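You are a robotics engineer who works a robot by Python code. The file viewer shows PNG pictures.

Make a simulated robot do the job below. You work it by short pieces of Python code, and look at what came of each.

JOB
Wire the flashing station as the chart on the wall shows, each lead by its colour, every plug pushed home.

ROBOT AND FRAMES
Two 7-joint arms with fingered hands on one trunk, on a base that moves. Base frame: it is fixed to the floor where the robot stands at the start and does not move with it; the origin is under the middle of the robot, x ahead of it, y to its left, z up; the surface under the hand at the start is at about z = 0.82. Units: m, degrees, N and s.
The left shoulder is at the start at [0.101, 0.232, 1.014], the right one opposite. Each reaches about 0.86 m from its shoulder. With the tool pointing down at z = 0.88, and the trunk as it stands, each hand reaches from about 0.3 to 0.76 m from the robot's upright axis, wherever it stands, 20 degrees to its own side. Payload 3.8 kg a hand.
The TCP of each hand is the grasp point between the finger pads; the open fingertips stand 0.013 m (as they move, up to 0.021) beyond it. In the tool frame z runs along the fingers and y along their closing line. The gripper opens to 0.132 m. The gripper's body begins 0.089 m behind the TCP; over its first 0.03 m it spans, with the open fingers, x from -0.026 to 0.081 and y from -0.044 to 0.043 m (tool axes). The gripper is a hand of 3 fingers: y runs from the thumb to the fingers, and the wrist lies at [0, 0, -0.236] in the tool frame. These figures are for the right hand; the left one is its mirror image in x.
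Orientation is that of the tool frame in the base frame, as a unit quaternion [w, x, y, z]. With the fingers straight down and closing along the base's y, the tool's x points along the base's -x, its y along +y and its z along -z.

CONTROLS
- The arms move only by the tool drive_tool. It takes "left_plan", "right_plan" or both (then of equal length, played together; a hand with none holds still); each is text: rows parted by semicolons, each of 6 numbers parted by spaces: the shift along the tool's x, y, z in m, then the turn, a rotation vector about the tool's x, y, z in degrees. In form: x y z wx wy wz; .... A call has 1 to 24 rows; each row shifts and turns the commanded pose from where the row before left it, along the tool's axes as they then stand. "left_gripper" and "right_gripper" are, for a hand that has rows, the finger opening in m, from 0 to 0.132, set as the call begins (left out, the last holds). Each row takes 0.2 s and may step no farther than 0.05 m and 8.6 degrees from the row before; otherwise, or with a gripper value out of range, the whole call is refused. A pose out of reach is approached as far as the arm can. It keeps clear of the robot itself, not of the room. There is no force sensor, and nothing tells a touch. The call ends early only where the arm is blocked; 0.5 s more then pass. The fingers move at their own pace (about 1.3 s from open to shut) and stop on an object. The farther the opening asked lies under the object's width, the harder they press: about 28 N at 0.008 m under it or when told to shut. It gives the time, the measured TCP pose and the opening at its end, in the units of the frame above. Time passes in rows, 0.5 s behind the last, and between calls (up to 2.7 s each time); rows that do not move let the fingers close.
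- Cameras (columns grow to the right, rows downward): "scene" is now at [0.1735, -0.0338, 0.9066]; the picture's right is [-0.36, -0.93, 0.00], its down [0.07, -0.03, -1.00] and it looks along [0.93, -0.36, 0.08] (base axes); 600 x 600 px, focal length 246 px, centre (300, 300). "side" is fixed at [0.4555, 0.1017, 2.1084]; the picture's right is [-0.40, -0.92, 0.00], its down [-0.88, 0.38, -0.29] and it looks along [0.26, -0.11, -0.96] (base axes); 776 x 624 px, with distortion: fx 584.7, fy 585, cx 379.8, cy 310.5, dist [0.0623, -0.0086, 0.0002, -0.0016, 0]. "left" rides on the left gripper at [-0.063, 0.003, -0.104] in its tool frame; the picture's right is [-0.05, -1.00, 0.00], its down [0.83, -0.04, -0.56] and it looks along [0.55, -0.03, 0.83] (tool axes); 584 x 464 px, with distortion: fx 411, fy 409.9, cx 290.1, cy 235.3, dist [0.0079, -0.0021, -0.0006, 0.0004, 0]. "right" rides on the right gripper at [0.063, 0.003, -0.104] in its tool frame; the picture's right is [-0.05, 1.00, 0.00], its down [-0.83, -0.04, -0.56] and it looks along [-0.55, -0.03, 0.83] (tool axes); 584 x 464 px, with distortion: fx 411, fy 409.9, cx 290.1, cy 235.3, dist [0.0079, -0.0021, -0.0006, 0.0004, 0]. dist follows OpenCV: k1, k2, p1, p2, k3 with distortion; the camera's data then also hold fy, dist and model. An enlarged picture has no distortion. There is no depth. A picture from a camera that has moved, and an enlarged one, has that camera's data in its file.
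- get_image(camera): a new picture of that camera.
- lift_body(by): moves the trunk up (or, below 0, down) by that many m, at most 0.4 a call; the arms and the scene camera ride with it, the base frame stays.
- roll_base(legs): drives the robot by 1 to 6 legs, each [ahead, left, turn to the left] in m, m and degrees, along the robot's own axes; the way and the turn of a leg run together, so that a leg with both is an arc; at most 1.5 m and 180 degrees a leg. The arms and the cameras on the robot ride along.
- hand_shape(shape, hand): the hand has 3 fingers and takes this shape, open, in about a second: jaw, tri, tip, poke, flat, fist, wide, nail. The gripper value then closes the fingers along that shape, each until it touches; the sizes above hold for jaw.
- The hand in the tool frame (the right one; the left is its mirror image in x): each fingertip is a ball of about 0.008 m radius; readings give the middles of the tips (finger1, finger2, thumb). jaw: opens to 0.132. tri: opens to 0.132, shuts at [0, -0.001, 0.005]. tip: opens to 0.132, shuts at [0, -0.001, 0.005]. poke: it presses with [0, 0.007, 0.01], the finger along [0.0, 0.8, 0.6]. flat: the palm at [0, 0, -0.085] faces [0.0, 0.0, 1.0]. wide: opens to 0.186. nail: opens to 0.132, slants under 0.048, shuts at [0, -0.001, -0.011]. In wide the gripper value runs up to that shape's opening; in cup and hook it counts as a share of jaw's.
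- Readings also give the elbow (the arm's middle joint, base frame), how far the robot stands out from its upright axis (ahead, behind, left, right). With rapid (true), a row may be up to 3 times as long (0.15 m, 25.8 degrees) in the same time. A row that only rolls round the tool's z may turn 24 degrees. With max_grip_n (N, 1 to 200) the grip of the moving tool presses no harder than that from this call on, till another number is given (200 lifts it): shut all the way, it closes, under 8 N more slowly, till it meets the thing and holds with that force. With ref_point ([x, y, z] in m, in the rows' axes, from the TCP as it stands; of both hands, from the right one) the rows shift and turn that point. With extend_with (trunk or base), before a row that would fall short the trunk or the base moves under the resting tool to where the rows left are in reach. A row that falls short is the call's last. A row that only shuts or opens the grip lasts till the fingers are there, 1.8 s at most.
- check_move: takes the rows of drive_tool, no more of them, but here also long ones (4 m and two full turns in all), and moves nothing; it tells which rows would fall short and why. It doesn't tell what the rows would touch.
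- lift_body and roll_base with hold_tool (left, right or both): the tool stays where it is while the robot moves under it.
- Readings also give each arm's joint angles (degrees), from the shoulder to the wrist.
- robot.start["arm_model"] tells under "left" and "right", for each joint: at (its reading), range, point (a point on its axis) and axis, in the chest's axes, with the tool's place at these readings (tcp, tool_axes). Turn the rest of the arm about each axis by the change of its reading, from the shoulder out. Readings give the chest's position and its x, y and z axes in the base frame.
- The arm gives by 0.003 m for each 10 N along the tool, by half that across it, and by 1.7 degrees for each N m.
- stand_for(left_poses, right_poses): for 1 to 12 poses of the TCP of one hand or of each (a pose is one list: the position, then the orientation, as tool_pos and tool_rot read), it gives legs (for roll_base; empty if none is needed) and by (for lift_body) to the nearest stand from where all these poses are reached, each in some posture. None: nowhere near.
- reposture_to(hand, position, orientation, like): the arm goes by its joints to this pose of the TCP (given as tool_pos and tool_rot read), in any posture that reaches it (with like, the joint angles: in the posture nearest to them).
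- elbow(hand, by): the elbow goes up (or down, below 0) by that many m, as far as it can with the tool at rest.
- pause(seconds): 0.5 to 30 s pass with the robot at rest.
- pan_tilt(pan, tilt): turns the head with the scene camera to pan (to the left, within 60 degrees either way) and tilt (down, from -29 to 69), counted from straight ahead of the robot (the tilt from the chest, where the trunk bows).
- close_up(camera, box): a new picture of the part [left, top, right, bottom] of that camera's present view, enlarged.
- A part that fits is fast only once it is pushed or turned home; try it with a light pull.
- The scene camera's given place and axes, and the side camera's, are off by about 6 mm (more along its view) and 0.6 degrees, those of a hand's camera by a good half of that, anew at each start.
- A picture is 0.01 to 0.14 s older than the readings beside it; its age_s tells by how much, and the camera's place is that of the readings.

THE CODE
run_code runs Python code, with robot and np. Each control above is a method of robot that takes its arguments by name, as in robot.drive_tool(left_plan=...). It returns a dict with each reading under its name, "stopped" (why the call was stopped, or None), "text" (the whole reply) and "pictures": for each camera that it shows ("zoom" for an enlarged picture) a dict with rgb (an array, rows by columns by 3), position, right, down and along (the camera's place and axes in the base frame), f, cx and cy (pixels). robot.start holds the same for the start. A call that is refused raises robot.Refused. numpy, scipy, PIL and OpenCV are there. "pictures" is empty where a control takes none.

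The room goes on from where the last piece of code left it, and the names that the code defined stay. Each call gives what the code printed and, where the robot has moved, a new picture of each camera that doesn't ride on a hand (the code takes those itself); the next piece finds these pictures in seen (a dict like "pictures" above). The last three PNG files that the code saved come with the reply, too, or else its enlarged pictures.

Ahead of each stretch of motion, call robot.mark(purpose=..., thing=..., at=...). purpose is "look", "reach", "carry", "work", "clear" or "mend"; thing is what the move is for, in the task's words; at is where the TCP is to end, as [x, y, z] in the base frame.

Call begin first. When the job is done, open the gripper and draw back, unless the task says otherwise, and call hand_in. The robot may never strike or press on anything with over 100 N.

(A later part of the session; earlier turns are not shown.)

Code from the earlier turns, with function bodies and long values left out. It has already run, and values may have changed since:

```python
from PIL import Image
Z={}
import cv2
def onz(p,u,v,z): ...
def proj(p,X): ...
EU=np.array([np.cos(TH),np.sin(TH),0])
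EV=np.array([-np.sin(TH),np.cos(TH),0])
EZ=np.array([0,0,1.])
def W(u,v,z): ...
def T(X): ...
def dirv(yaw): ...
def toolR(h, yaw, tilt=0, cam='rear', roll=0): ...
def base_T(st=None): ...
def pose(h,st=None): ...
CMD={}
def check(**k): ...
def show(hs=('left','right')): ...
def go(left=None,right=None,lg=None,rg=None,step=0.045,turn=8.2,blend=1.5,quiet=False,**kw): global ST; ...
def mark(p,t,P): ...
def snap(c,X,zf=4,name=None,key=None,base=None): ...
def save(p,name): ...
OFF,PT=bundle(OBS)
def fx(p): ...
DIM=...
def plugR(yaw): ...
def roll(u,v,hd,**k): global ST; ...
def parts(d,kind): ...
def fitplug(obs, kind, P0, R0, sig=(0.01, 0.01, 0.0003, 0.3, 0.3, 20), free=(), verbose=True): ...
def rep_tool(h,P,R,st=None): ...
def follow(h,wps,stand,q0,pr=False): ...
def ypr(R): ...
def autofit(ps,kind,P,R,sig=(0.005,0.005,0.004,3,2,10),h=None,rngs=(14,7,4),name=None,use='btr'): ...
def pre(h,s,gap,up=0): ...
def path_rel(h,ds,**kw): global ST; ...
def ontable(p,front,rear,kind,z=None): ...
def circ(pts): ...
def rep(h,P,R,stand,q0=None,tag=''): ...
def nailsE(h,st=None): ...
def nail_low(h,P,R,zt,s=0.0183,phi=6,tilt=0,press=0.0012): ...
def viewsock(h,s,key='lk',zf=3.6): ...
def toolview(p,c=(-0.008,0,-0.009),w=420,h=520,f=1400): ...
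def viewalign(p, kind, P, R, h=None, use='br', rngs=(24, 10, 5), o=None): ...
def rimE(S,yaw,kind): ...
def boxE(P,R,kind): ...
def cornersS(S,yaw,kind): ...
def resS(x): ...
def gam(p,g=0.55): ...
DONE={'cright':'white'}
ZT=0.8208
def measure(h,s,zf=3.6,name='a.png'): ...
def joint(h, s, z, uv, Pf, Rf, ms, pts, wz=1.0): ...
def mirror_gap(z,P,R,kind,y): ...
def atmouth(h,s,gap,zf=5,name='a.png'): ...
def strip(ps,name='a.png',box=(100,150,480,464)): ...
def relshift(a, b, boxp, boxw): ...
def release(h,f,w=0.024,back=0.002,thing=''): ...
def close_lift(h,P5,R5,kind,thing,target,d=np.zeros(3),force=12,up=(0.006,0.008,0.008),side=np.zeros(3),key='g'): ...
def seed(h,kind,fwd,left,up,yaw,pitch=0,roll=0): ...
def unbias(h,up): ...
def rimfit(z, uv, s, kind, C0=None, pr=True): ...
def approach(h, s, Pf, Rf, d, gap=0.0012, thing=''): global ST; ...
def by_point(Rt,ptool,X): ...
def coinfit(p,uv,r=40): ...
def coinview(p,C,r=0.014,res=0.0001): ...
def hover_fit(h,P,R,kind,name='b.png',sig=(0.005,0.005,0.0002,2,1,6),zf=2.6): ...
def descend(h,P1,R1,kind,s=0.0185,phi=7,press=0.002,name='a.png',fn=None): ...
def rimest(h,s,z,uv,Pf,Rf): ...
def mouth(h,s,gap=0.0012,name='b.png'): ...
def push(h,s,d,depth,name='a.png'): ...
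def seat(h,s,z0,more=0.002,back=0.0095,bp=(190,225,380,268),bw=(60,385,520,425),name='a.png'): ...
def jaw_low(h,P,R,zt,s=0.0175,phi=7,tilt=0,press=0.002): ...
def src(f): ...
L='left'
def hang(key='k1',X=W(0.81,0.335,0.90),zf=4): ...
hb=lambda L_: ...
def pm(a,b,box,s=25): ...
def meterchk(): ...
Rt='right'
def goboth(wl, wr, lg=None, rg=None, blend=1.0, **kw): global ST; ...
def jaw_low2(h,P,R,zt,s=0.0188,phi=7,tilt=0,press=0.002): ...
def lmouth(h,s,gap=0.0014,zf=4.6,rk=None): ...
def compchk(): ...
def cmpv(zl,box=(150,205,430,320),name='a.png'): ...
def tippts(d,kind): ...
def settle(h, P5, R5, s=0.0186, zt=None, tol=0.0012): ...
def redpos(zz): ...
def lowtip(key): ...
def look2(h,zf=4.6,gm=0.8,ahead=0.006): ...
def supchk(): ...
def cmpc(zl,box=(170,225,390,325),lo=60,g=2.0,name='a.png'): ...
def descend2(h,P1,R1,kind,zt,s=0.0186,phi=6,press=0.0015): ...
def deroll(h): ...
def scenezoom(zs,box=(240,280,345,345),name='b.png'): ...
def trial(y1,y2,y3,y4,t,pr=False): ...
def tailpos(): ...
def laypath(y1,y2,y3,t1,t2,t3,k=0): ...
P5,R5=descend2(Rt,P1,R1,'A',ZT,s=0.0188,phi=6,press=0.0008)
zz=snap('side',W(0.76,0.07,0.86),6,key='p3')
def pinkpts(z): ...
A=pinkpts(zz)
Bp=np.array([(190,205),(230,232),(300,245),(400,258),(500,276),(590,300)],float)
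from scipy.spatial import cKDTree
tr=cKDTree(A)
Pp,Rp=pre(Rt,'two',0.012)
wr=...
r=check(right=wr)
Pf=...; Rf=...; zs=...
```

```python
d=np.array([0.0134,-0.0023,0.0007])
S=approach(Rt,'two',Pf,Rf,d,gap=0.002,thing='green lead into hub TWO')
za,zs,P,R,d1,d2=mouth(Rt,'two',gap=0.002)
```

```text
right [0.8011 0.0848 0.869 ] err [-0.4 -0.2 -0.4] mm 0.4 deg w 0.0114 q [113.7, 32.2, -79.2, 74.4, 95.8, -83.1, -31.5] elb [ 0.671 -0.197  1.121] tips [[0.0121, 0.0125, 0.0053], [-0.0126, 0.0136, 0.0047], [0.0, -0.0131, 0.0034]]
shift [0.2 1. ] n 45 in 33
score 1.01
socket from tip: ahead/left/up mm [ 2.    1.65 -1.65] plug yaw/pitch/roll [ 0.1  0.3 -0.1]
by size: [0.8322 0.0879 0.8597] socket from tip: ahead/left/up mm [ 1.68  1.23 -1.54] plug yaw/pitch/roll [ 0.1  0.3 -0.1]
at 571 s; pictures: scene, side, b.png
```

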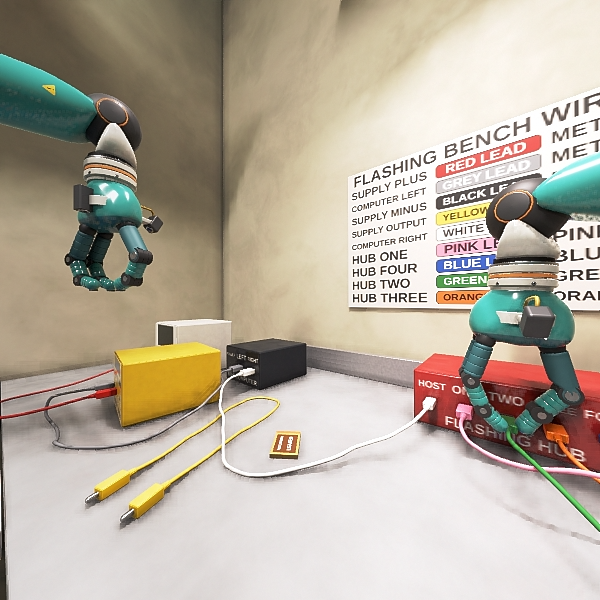

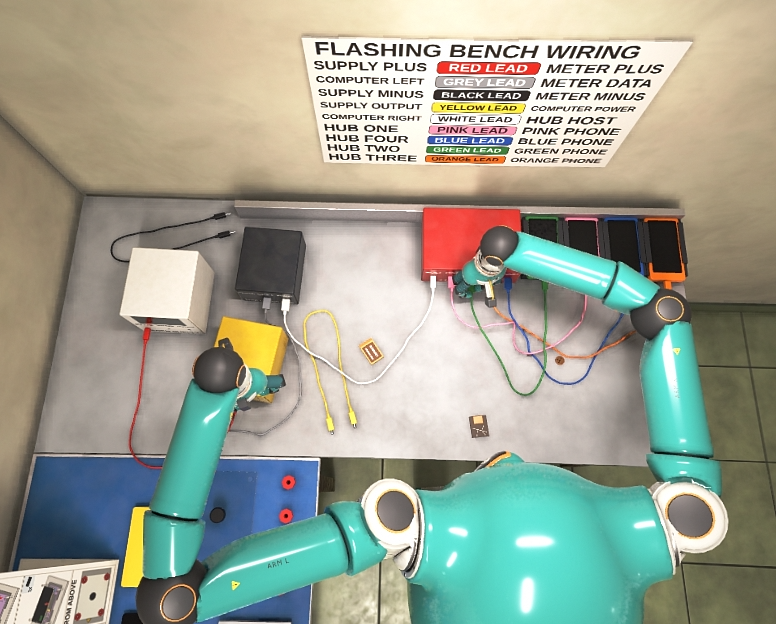

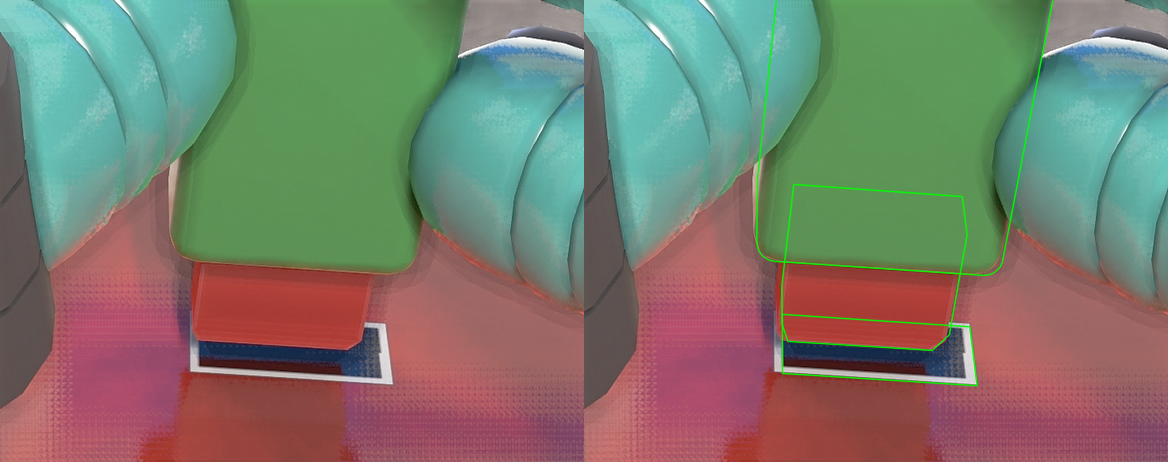

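```python
f_=EU
mark('work','push green lead home into hub TWO',CMD[Rt][0]+0.017*f_)
path_rel(Rt,[0.0013*EV-0.0008*EZ,0.0012*f_]+[0.003*f_]*5); show((Rt,))
z0,_=viewsock(Rt,'two',zf=4); save(gam(z0,0.8),'a.png')
```

```text
right [0.8124 0.0866 0.8685] err [-5.3  0.4 -0.1] mm 0.7 deg w 0.011 q [113.6, 30.5, -78.9, 69.7, 96.1, -83.8, -34.8] elb [ 0.669 -0.188  1.121] tips [[0.0121, 0.0125, 0.0053], [-0.0126, 0.0136, 0.0047], [0.0, -0.0131, 0.0034]]
at 573 s; pictures: scene, side, a.png
```

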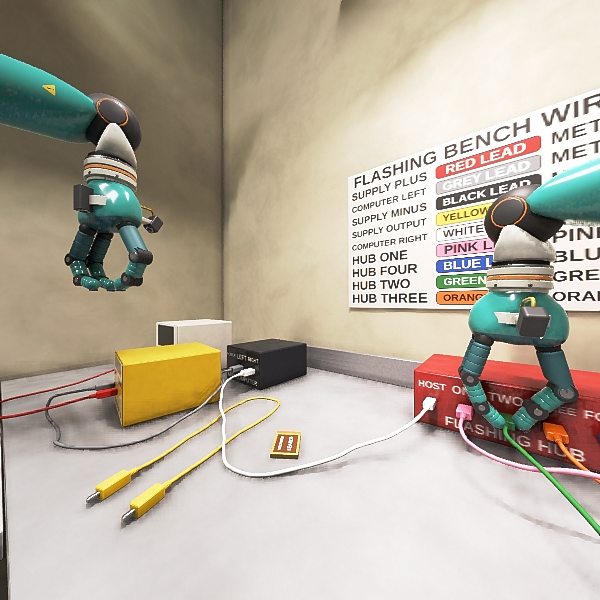

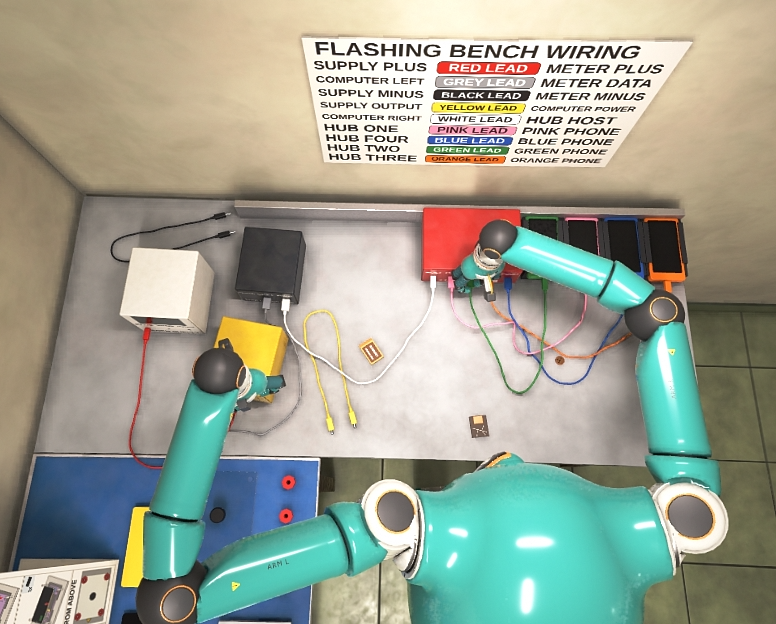

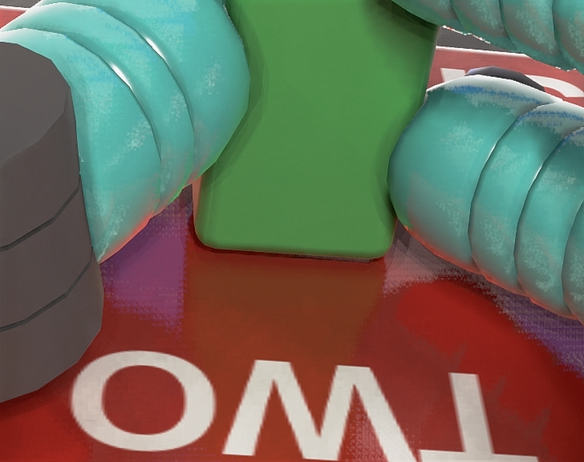

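```python
path_rel(Rt,[0.00225*f_]*2); show((Rt,))
z1,_=viewsock(Rt,'two',zf=4)
mark('work','light pull on green lead in hub TWO',CMD[Rt][0]-0.013*f_)
path_rel(Rt,[-0.0063*f_]*2); show((Rt,))
z2,_=viewsock(Rt,'two',zf=4); cmpv([z0,z1,z2],box=(150,215,430,300))
for zz in (z1,z2): print(relshift(z0,zz,(190,215,395,262),(70,345,500,420)))
```

```text
right [0.814  0.0873 0.8694] err [-8.2  1.   0.8] mm 1.1 deg w 0.011 q [113.6, 29.8, -78.8, 68.3, 96.3, -84.2, -35.8] elb [ 0.67  -0.182  1.116] tips [[0.0121, 0.0125, 0.0053], [-0.0126, 0.0136, 0.0047], [0.0, -0.0131, 0.0034]]
right [0.81   0.086  0.8683] err [ 0.4 -0.2 -0.3] mm 0.2 deg w 0.0109 q [113.7, 31.0, -79.8, 71.3, 96.0, -82.7, -33.5] elb [ 0.672 -0.189  1.124] tips [[0.0121, 0.0125, 0.0053], [-0.0126, 0.0136, 0.0047], [0.0, -0.0131, 0.0034]]
[(np.int64(-2), np.int64(-5), 0.99), (np.int64(-2), np.int64(-8), 0.99)]
[(np.int64(1), np.int64(12), 0.97), (np.int64(2), np.int64(16), 0.99)]
at 574 s; pictures: scene, side, a.png
```

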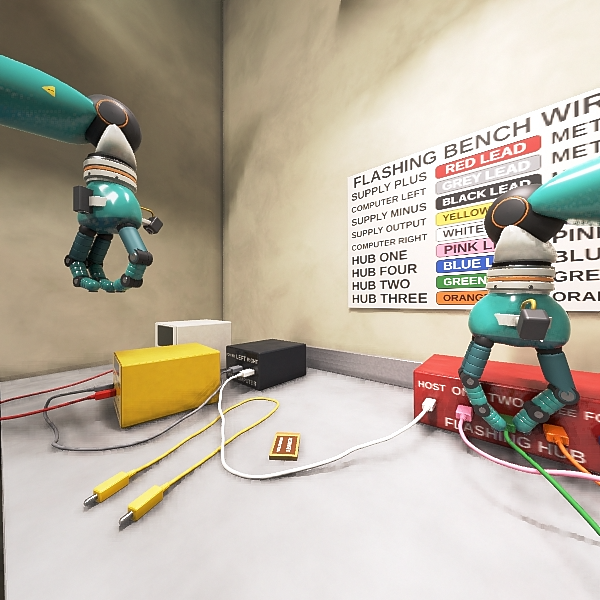

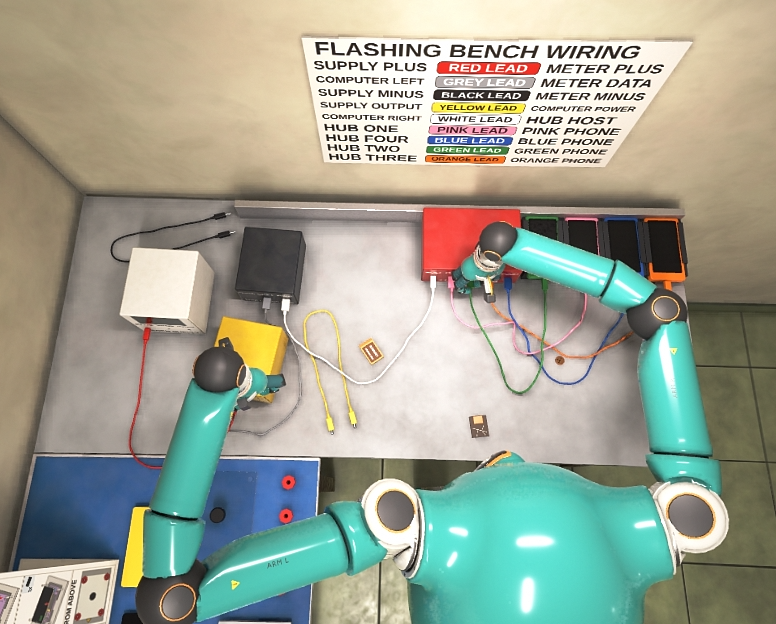

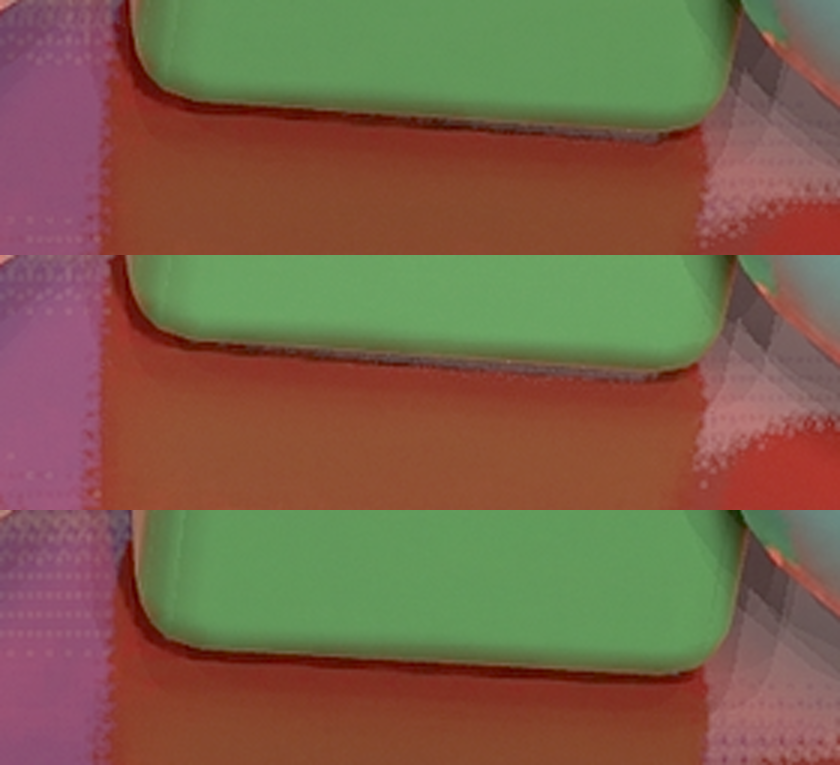

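```python
DONE['two']='green'
zp=snap('side',W(0.52,0.37,0.825),6,key='p1'); save(gam(zp,1.3),'a.png')
zs=fx(snap('scene',W(0.505,0.37,0.826),5,key='s1')); save(gam(zs,1.1),'b.png')
zq=snap('side',W(0.72,0.63,0.86),4,key='p2'); save(gam(zq,0.8),'c.png')
```

```text
at 574 s; pictures: a.png, b.png, c.png
```

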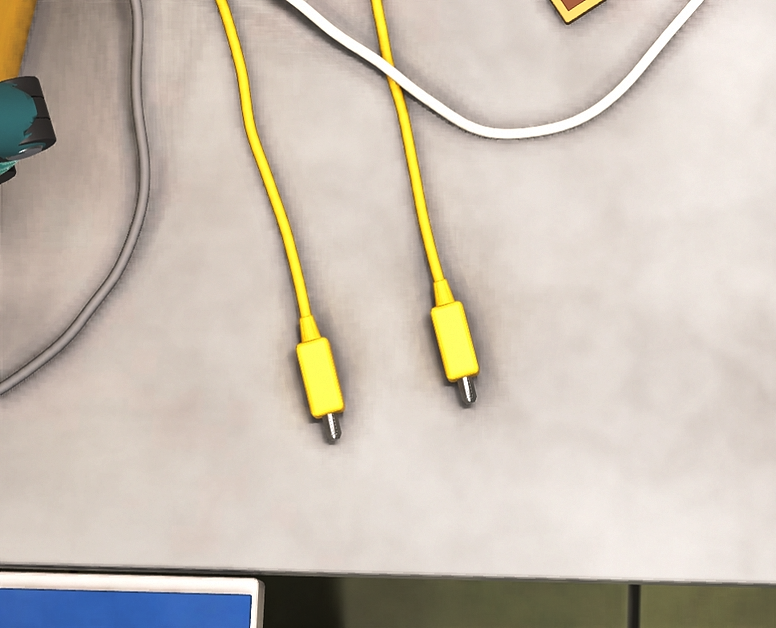

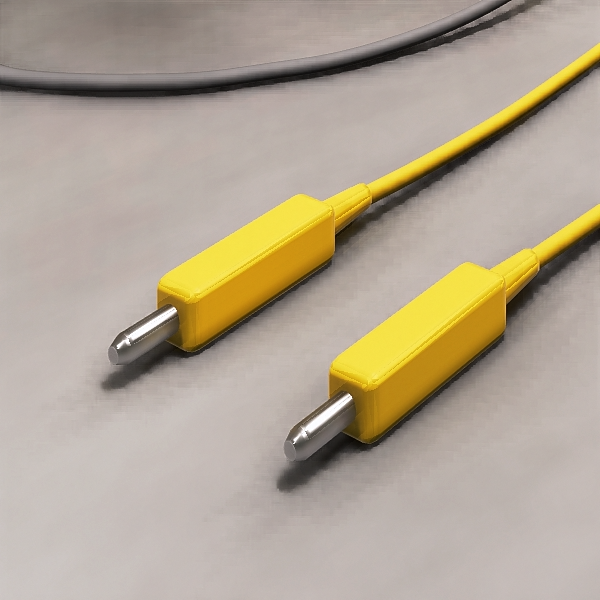

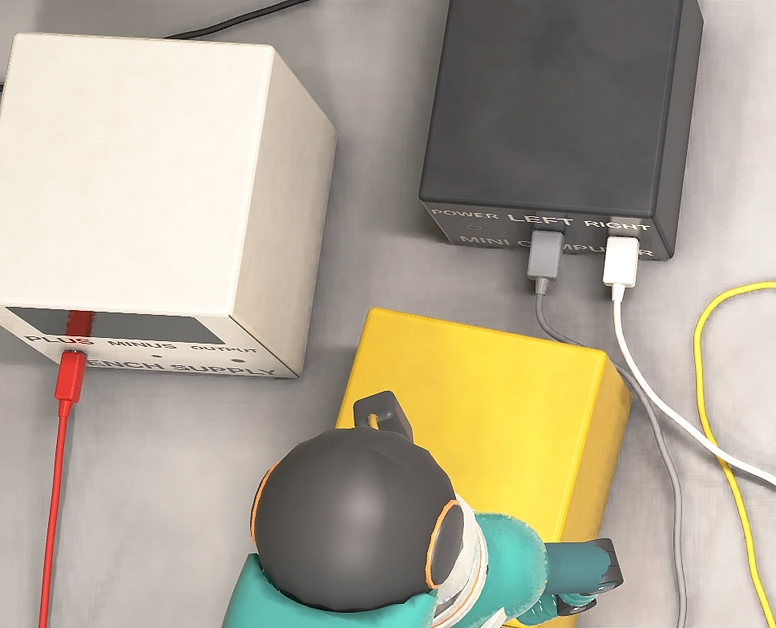

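```python
PY1,RY1=ontable(zp,(328,414),(312,339),'D'); PY2,RY2=ontable(zp,(463,377),(445,303),'D')
print(T(PY1).round(4),ypr(RY1).round(1),T(PY2).round(4),ypr(RY2).round(1))
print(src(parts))
o2={'b':[(464,262),(482,267),(504,283),(506,310),(504,337),(440,388),(372,443),(352,437),(329,395),(330,366),(400,312)],'t':[(338,396),(310,416),(290,433),(284,448),(294,461),(312,456),(340,433)],'r':[(526,250),(538,262),(500,265),(520,288)]}
Pa,Ra=ontable(zs,(352,374),(484,272),'D'); print(T(Pa).round(4),ypr(Ra))
Pq,Rq,dq=fitplug([(zs,o2)],'D',Pa,Ra,sig=(0.01,0.01,0.0003,0.3,0.3,20),free=('Lt','Wt','W','H','L'))
print(T(Pq).round(4),ypr(Rq))
```

```text
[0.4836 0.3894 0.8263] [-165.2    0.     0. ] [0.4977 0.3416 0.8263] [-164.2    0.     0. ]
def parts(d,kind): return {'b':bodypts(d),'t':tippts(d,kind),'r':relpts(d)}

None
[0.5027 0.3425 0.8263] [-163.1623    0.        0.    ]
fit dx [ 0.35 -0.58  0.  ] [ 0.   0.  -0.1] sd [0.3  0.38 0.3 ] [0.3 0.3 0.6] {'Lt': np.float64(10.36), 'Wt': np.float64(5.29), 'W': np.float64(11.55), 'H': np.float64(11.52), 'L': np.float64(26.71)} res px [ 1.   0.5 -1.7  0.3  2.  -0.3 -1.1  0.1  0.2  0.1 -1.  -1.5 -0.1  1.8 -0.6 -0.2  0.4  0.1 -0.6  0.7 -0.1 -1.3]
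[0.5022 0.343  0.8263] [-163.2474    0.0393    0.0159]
at 574 s; pictures: none, as the robot has not moved
```

```python
DIM['D'].update(W=0.011,H=0.011,Lt=0.010,Wt=0.0054,Ht=0.0054)
PY1=PY1+0.003*EU+0.0008*EV; RY1=plugR(-164.5)
Pc,Rc=release(Rt,EU,w=0.021,back=0.0015,thing='green lead in hub TWO')
wr=[(Pc+0.05*EZ-0.004*EU,Rc,0.02),(W(0.77,0.03,1.0),toolR(Rt,12)),(W(0.71,-0.14,1.03),toolR(Rt,15))]
Pg,Rg=jaw_low2(L,PY1,RY1,ZT,s=0.0192,phi=6,press=0.0012)
wl=[(Pg+0.17*EZ+0.04*EV,Rg,0.02),(Pg+0.13*EZ,Rg,0.02)]
r1=check(right=wr); r2=check(left=wl)
if 'every row' in r1['text'] and 'every row' in r2['text']:
    mark('reach','yellow lead, first plug',Pg)
    goboth(wl,wr,blend=1.2)
    ST=robot.hand_shape(shape='jaw',hand='left'); CMD.pop(L,None)
    go(left=[(Pg+0.035*EZ,Rg,0.013)],lg=0.019)
    P1,R1=hover_fit(L,PY1,RY1,'D')
    zw=snap('side',W(0.80,0.0,0.86),4.5,key='p3'); save(gam(zw,1.0),'a.png')
```

```text
N 11 every row is in reach
right fingertips at the last pose, as now bent (base frame): [[0.577, -0.403, 1.025], [0.601, -0.407, 1.025], [0.583, -0.443, 1.026]]
N 9 left hand would fall short: row 9 (row 9: joint 2, 4 at its end (1 is at the shoulder); short by 0.004 m and 0.0 degrees; another posture of the arm reaches the last pose; with extend_with the robot looks for a place from which the rows are in reach)
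left fingertips at the last pose, as now bent (base frame): [[0.638, 0.164, 0.975], [0.615, 0.17, 0.975], [0.616, 0.129, 0.975]]
at 576 s; pictures: scene, side
```

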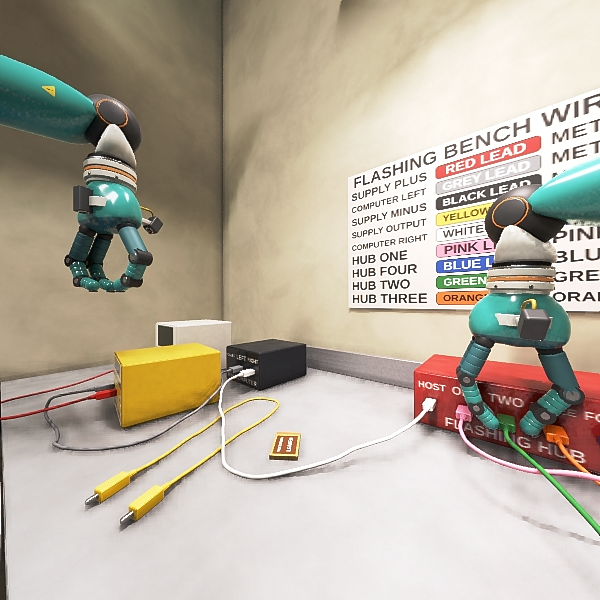

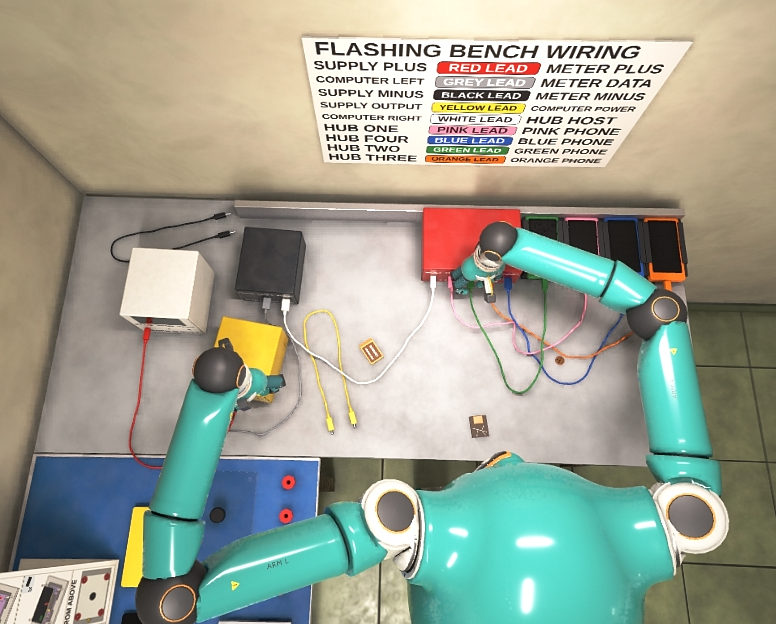

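```python
stn=(0.24,0.115,15)
q=rep(L,Pg,Rg,stn,ST['left_joint angles'],'Y1'); rep(L,*jaw_low2(L,PY2+0.003*EU,RY2,ZT),stn,q,'Y2')
rep(L,PT['cpow']-0.015*EU+0.008*EZ,toolR(L,-11),stn,[121,115,-110,122,-78,73,89],'cpow'); rep(L,PT['sout']-0.01*EU+0.008*EZ,toolR(L,-9),stn,[121,115,-110,122,-78,73,89],'sout')
mark('clear','green lead in hub TWO',wr[-1][0])
go(right=wr,blend=1.2)
zw=snap('side',W(0.80,0.0,0.86),4.5,key='p3'); save(gam(zw,1.0),'a.png')
```

```text
Y1 left [ 0.24  0.12 15.  ] [ 75.  74. -52. 142. -97.  93. -11.] err 0.0 mm 0.0 deg margin 2 j4
Y2 left [ 0.24  0.12 15.  ] [ 85.  64. -62. 140. -98.  92.  -3.] err 0.0 mm 0.0 deg margin 4 j4
cpow left [ 0.24  0.12 15.  ] [ 117.   63. -103.   67.  -69.   75.   88.] err 0.0 mm 0.0 deg margin 40 j6
sout left [ 0.24  0.12 15.  ] [ 114.   78. -104.   67.  -68.   75.   75.] err 0.0 mm 0.0 deg margin 40 j6
rows 11 clock 578.4
right [ 0.7117 -0.14    1.0298] err [ 1.7  0.  -0.2] mm 0.2 deg w 0.0203 q [118.6, 74.5, -68.0, 111.0, 110.5, -99.5, -36.4] elb [ 0.576 -0.405  1.208] tips [[0.0129, 0.0195, 0.0053], [-0.0118, 0.0188, 0.005], [-0.0004, -0.0191, 0.0033]]
at 578 s; pictures: scene, side, a.png
```

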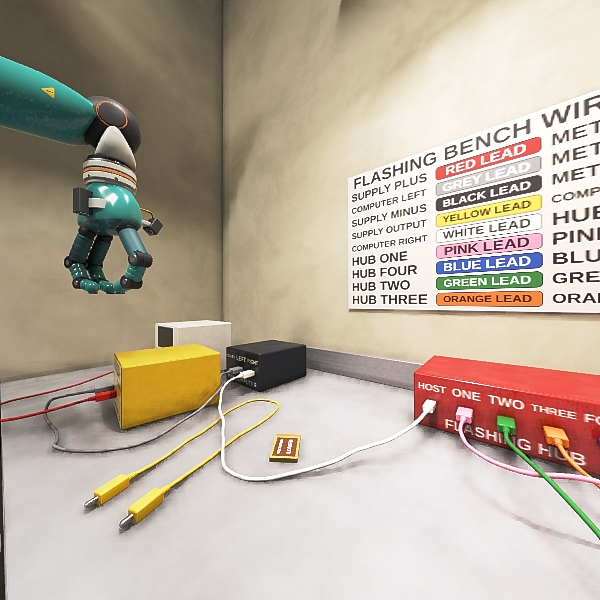

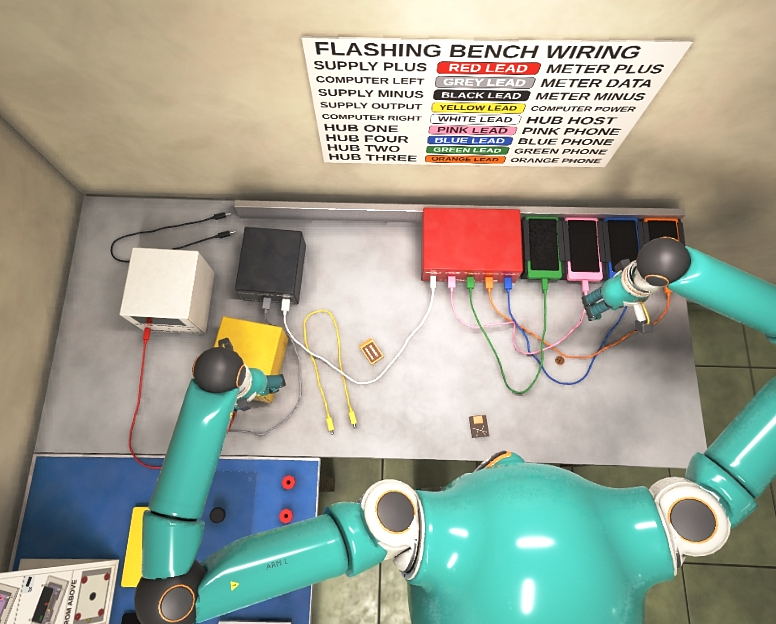

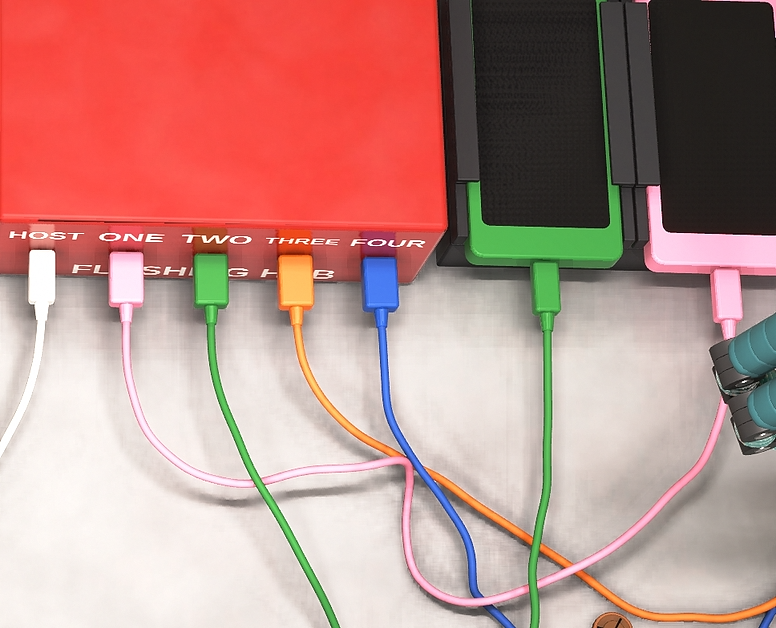

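```python
stn=(0.21,0.11,15)
q=rep(L,Pg,Rg,stn,ST['left_joint angles'],'Y1'); rep(L,*jaw_low2(L,PY2+0.003*EU,RY2,ZT),stn,q,'Y2')
qa=rep(L,PT['cpow']-0.008*EU+0.008*EZ,toolR(L,-11),stn,[121,115,-110,122,-78,73,89],'cpow'); qb=rep(L,PT['sout']-0.005*EU+0.008*EZ,toolR(L,-9),stn,[121,115,-110,122,-78,73,89],'sout')
if q[3]<138 and qa[3]>35:
    mark('reach','yellow lead, first plug',Pg)
    roll(*stn,hold_tool='left'); show()
    wl=[(Pg+0.13*EZ,Rg,0.03)]
    r=check(left=wl+[(Pg,Rg)])
```

```text
Y1 left [ 0.21  0.11 15.  ] [ 76.  72. -53. 136. -97.  93. -15.] err 0.0 mm 0.0 deg margin 8 j4
Y2 left [ 0.21  0.11 15.  ] [ 85.  63. -62. 134. -98.  92.  -8.] err 0.0 mm 0.0 deg margin 10 j4
cpow left [ 0.21  0.11 15.  ] [ 114.   55. -101.   50.  -67.   78.   80.] err 0.0 mm 0.0 deg margin 37 j6
sout left [ 0.21  0.11 15.  ] [ 111.   70. -102.   53.  -67.   77.   69.] err 0.0 mm 0.0 deg margin 38 j6
base [ 0.213  0.111 15.   ] None
left [0.5297 0.5179 1.0202]  w 0.0221 q [99.7, 93.4, -51.7, 116.8, -69.7, 102.4, -33.4] elb [0.281 0.67  1.182] tips [[-0.0121, 0.0187, -0.0112], [0.0118, 0.0187, -0.0112], [0.0013, -0.0201, -0.0115]]
right [0.6923 0.0399 1.0314]  w 0.0203 q [118.6, 74.5, -68.0, 110.9, 110.5, -99.6, -36.3] elb [ 0.621 -0.243  1.208] tips [[0.0129, 0.0195, 0.0053], [-0.0118, 0.0188, 0.005], [-0.0004, -0.0191, 0.0033]]
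N 9 every row is in reach
left fingertips at the last pose, as now bent (base frame): [[0.64, 0.162, 0.845], [0.617, 0.168, 0.845], [0.619, 0.128, 0.845]]
at 581 s; pictures: scene, side
```

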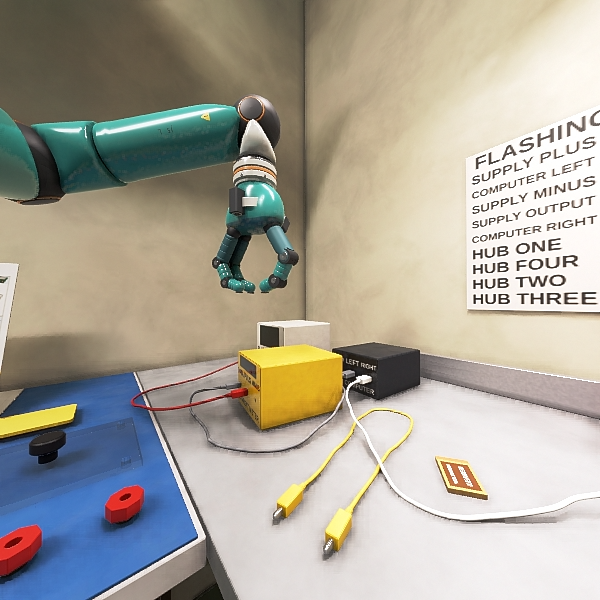

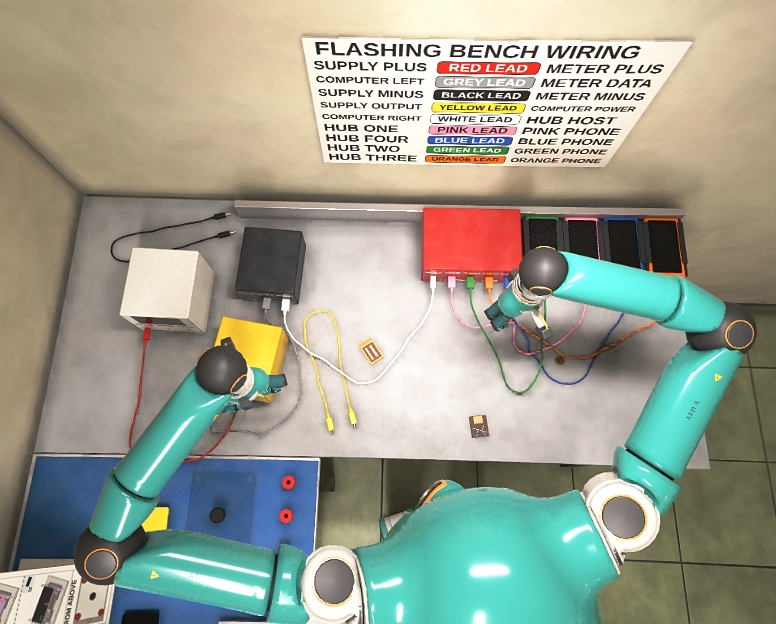

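```python
go(left=wl)
ST=robot.hand_shape(shape='jaw',hand='left'); CMD.pop(L,None)
go(left=[(Pg+0.035*EZ,Rg,0.013)],lg=0.019)
P1,R1=hover_fit(L,PY1,RY1,'D')
```

```text
rows 7 clock 583.0
left [0.5049 0.393  0.9636] err [-0.  -3.   0.6] mm 0.4 deg w 0.0221 q [99.1, 78.9, -53.9, 134.0, -73.9, 96.3, -15.1] elb [0.357 0.646 1.16 ] tips [[-0.0121, 0.0187, -0.0112], [0.0118, 0.0187, -0.0112], [0.0013, -0.0201, -0.0115]]
rows 9 clock 586.2
left [0.5054 0.3988 0.8674] err [ 0.5  2.7 -0.6] mm 0.2 deg w 0.0224 q [86.7, 77.0, -59.9, 136.6, -90.5, 88.6, -15.6] elb [0.352 0.653 1.112] tips [[-0.0119, 0.017, 0.0054], [0.0126, 0.0167, 0.0048], [-0.0003, -0.0217, 0.0034]]
auto dx [-1.36 -0.26  0.03] [1.3 0.2 0.1] sd [0.24 0.15 0.2 ] [1.6 0.9 0.4] n 78 in 31
[0.4879 0.3908 0.8263] [-164.4    0.2    1.3]
at 586 s; pictures: scene, side, b.png
```

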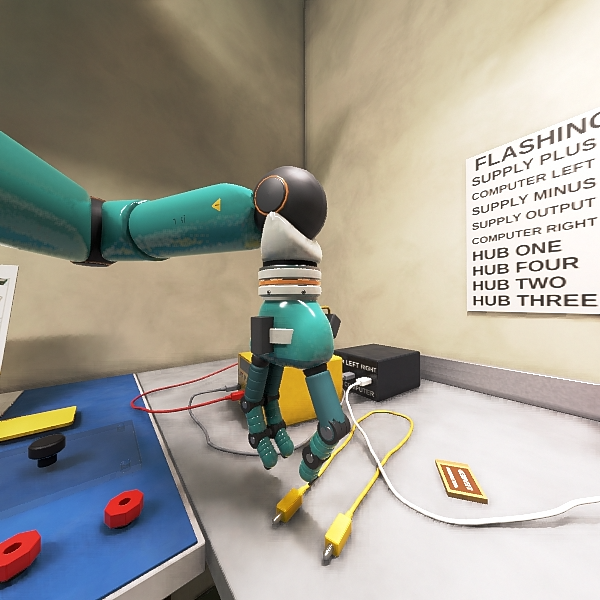

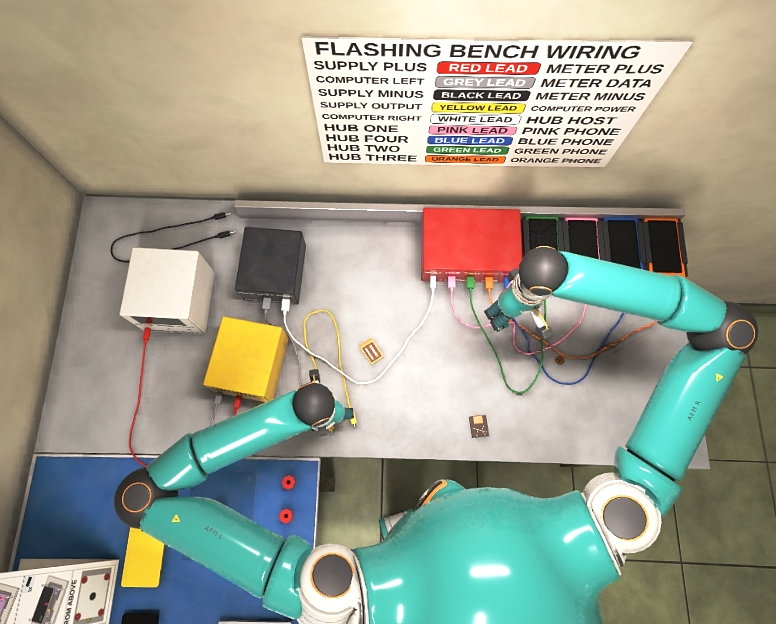

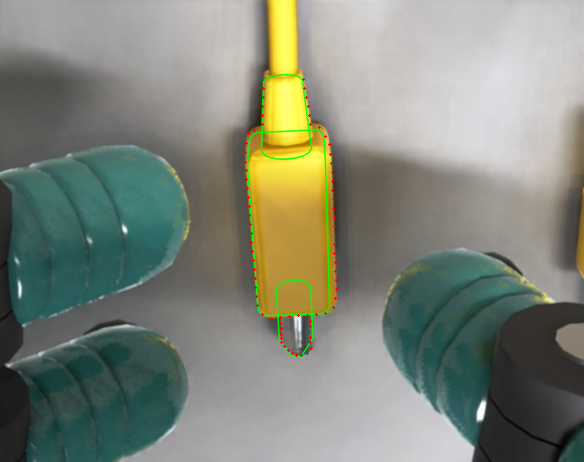

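```python
DIM['D'].update(W=0.012,H=0.012)
PY1=P1.copy(); PY1[2]=ZT+0.006
P1,R1=hover_fit(L,PY1,plugR(-164.4),'D')
z=Z['hv']; g=gam(z,0.7); Image.fromarray(cv2.resize(g['rgb'][40:400,180:420],None,fx=3,fy=3,interpolation=cv2.INTER_CUBIC)).save('a.png')
```

```text
auto dx [-0.46  0.34  0.03] [-0.6  0.1  0.4] sd [0.19 0.12 0.2 ] [1.1 0.9 0.3] n 79 in 66
[0.4884 0.3906 0.8268] [-164.     0.1   -0.6]
at 586 s; pictures: b.png, a.png
```

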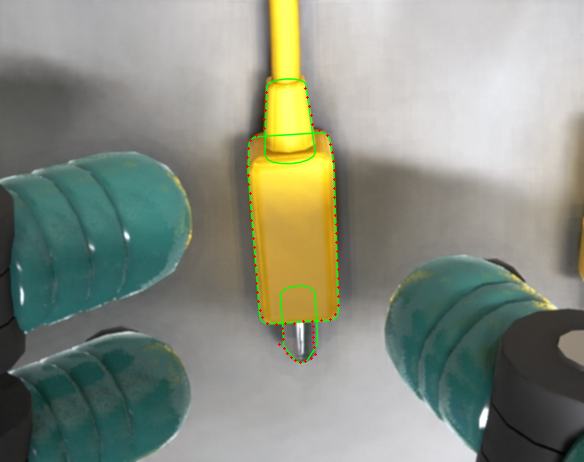

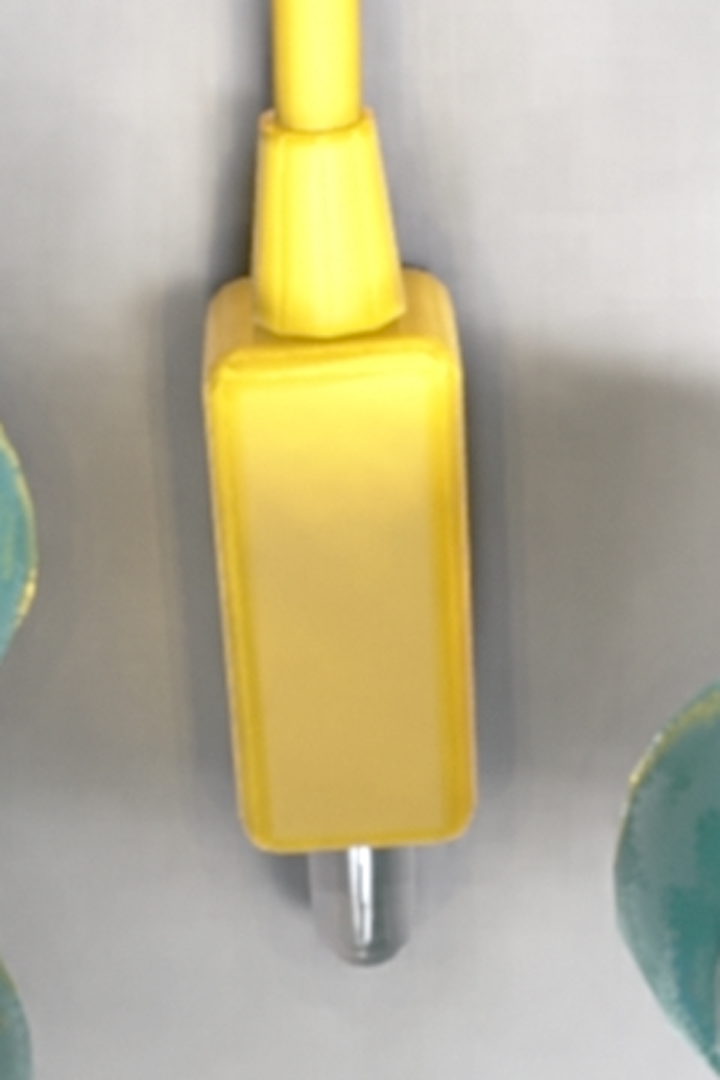

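```python
P5,R5=descend2(L,P1,R1,'D',ZT,s=0.0192,phi=6,press=0.0008)
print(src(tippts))
```

```text
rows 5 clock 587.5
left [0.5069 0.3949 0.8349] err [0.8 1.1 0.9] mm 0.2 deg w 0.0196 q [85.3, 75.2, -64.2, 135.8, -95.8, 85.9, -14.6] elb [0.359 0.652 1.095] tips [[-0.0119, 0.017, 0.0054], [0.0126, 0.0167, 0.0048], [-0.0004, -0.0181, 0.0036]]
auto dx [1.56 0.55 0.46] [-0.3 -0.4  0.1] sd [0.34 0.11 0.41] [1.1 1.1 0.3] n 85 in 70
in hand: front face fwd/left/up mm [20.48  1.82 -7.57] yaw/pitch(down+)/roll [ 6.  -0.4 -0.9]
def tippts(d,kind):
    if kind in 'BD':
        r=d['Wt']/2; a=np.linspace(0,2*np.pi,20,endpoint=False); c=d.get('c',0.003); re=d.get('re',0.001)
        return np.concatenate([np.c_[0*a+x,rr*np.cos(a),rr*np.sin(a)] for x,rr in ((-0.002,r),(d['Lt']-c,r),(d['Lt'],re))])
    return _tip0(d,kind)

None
at 588 s; pictures: scene, side, a.png
```

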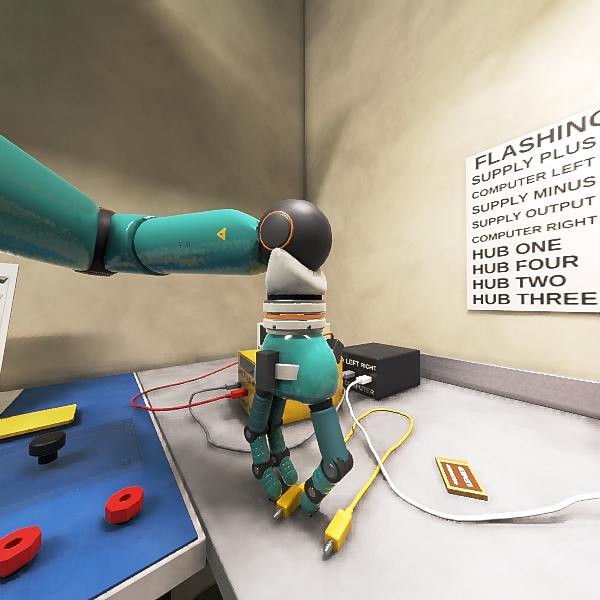

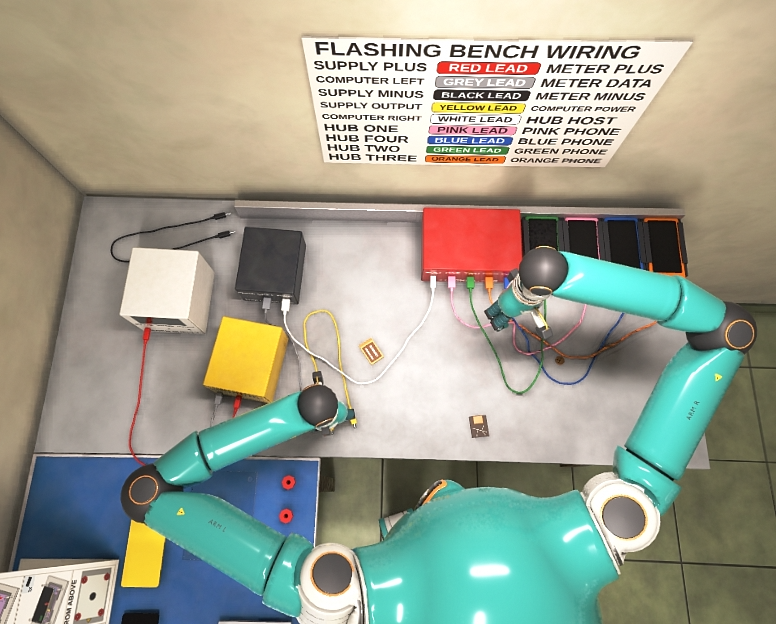

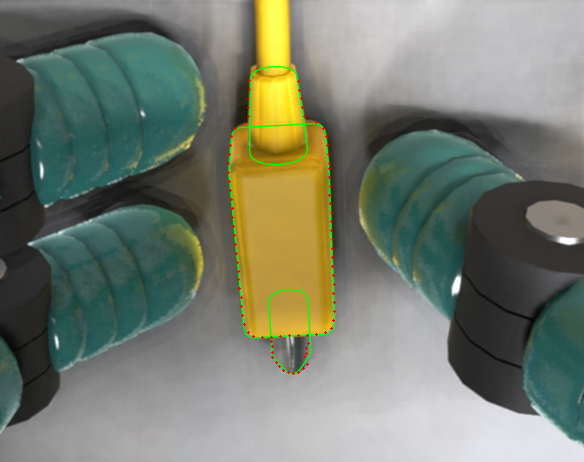

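```python
DIM['D'].update(c=0.0025,re=0.0016,Wt=0.0055,Ht=0.0055,Lt=0.0097)
f=dirv(ypr(R5)[0]); l=dirv(ypr(R5)[0]+90)
path_rel(L,[0.0015*f-0.0004*EZ]); show((L,))
z=fx(snap(L,(290,225),2.5,key='dn')); P5b,R5b=autofit(z,'D',P5,R5,h=L,sig=(0.004,0.004,0.0005,3,2,5),rngs=(16,8,5,4),name='b.png'); p,r=rep_tool(L,P5b,R5b)
Pm,Rm=pose(L); fw=(P5b-Pm)@f
if 0.018<fw<0.0202:
    r=close_lift(L,P5b,R5b,'D','yellow lead to computer POWER',PT['cpow']-0.03*EU,key='g')
```

```text
left [0.506  0.3957 0.8337] err [1.3 2.3 0.1] mm 0.3 deg w 0.0196 q [85.2, 75.4, -64.2, 136.1, -95.9, 85.8, -14.4] elb [0.357 0.657 1.096] tips [[-0.0119, 0.017, 0.0054], [0.0126, 0.0167, 0.0048], [-0.0004, -0.0181, 0.0036]]
auto dx [-1.17 -0.92 -0.1 ] [0.1 0.8 0. ] sd [0.31 0.11 0.39] [1.  1.  0.2] n 86 in 76
in hand: front face fwd/left/up mm [18.65  1.7  -6.47] yaw/pitch(down+)/roll [ 6.   0.4 -1. ]
left [0.5035 0.396  0.8549] err [-1.1  2.6 -0.7] mm 0.2 deg w 0.0081 q [87.1, 76.7, -62.2, 136.9, -92.2, 87.3, -14.5] elb [0.356 0.653 1.108] tips [[-0.0126, 0.0111, 0.0051], [0.0114, 0.012, 0.0052], [0.0005, -0.0114, 0.0026]]
auto dx [ 0.15 -0.49  0.2 ] [ 4.4 -1.   1.4] sd [0.71 0.1  0.88] [1.5 1.2 0.3] n 57 in 38
in hand: front face fwd/left/up mm [18.85  1.24 -6.26] yaw/pitch(down+)/roll [ 7.4 -0.7  3.5]
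at 590 s; pictures: scene, side, b.png, a.png
```

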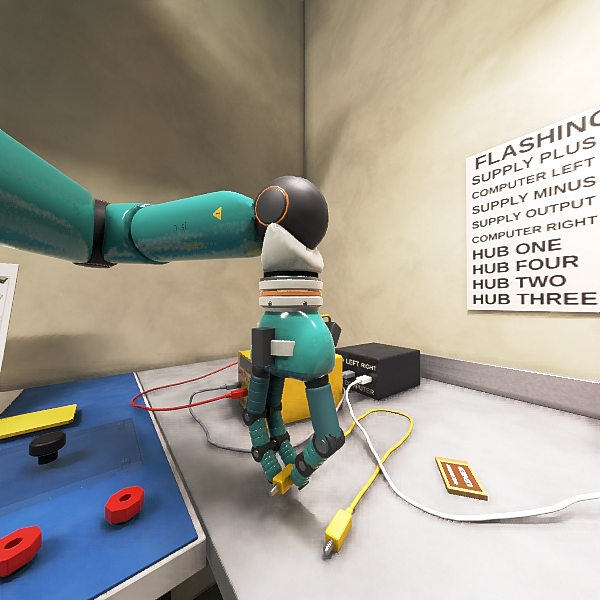

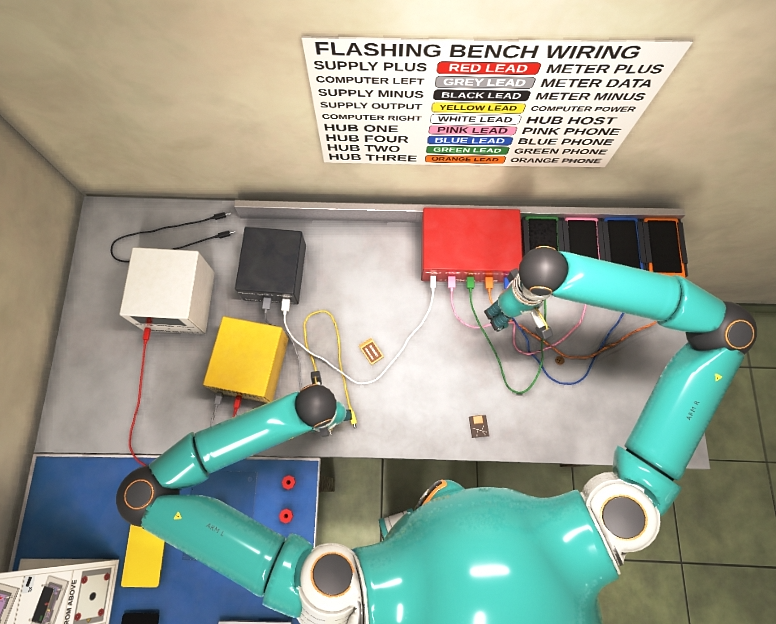

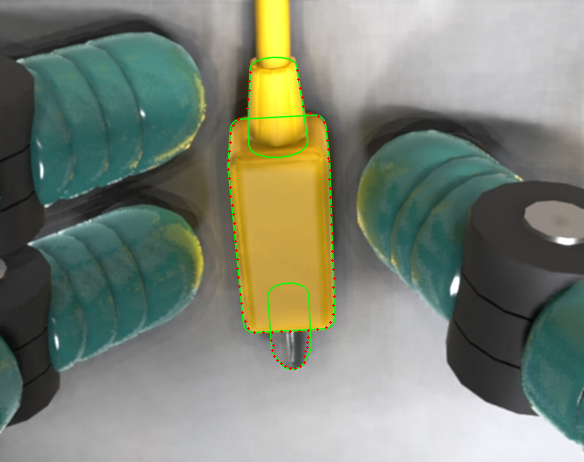

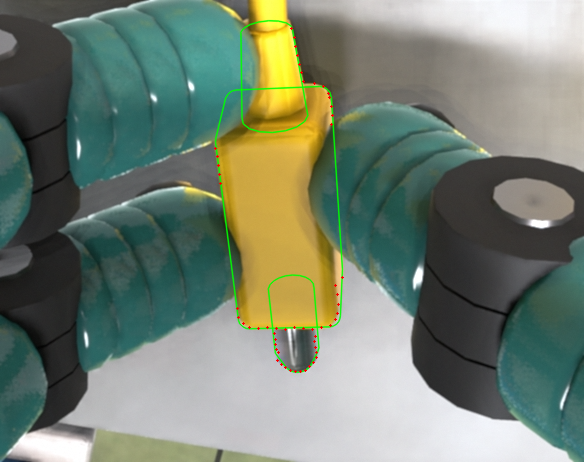

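```python
unbias(L,-6.8); st=tuple(base_T())
wl=[(W(0.505,0.41,0.96),toolR(L,-158,3),0.035),(W(0.52,0.455,1.10),toolR(L,-115,18),0.03),(W(0.55,0.49,1.24),toolR(L,-55,40),0.03)]
Pp,Rp=pre(L,'cpow',0.010); print(T(Pp))
w2=[(W(0.66,0.55,1.13),toolR(L,-25,22),0.035),(Pp+0.10*EZ,Rp,0.035),(Pp,Rp,0.016)]
o=follow(L,[CMD[L]]+wl+w2,st,ST['left_joint angles'])
r=check(left=wl+w2)
if 'every row' in r['text']:
    go(left=wl,blend=1.0)
    zs=snap('scene',W(0.60,0.42,0.95),1.8,key='s1'); save(gam(zs,0.9),'a.png')
    zg=snap('side',W(0.62,0.42,0.825),3.2,key='g5'); save(gam(zg,1.0),'b.png')
```

```text
hold [19.3 -1.3  6.8]
[0.7358 0.5888 0.8679]
[ 0.21  0.11 15.  ] N 35 worst 0.0 0.0 at 0 qmin [ 87.  62. -90.  57. -92.  82. -14.] qmax [133. 101. -50. 137. -40. 104.  85.]
N 35 every row is in reach
left fingertips at the last pose, as now bent (base frame): [[0.9, 0.225, 0.864], [0.919, 0.21, 0.864], [0.923, 0.236, 0.865]]
rows 18 clock 594.7
left [0.5508 0.4926 1.2411] err [0.8 2.6 1.1] mm 0.3 deg w 0.008 q [114.9, 99.8, -45.4, 93.9, -43.2, 95.1, 62.4] elb [0.244 0.664 1.22 ] tips [[-0.0126, 0.0111, 0.0051], [0.0114, 0.012, 0.0052], [0.0005, -0.0114, 0.0026]]
at 595 s; pictures: scene, side, a.png, b.png
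```

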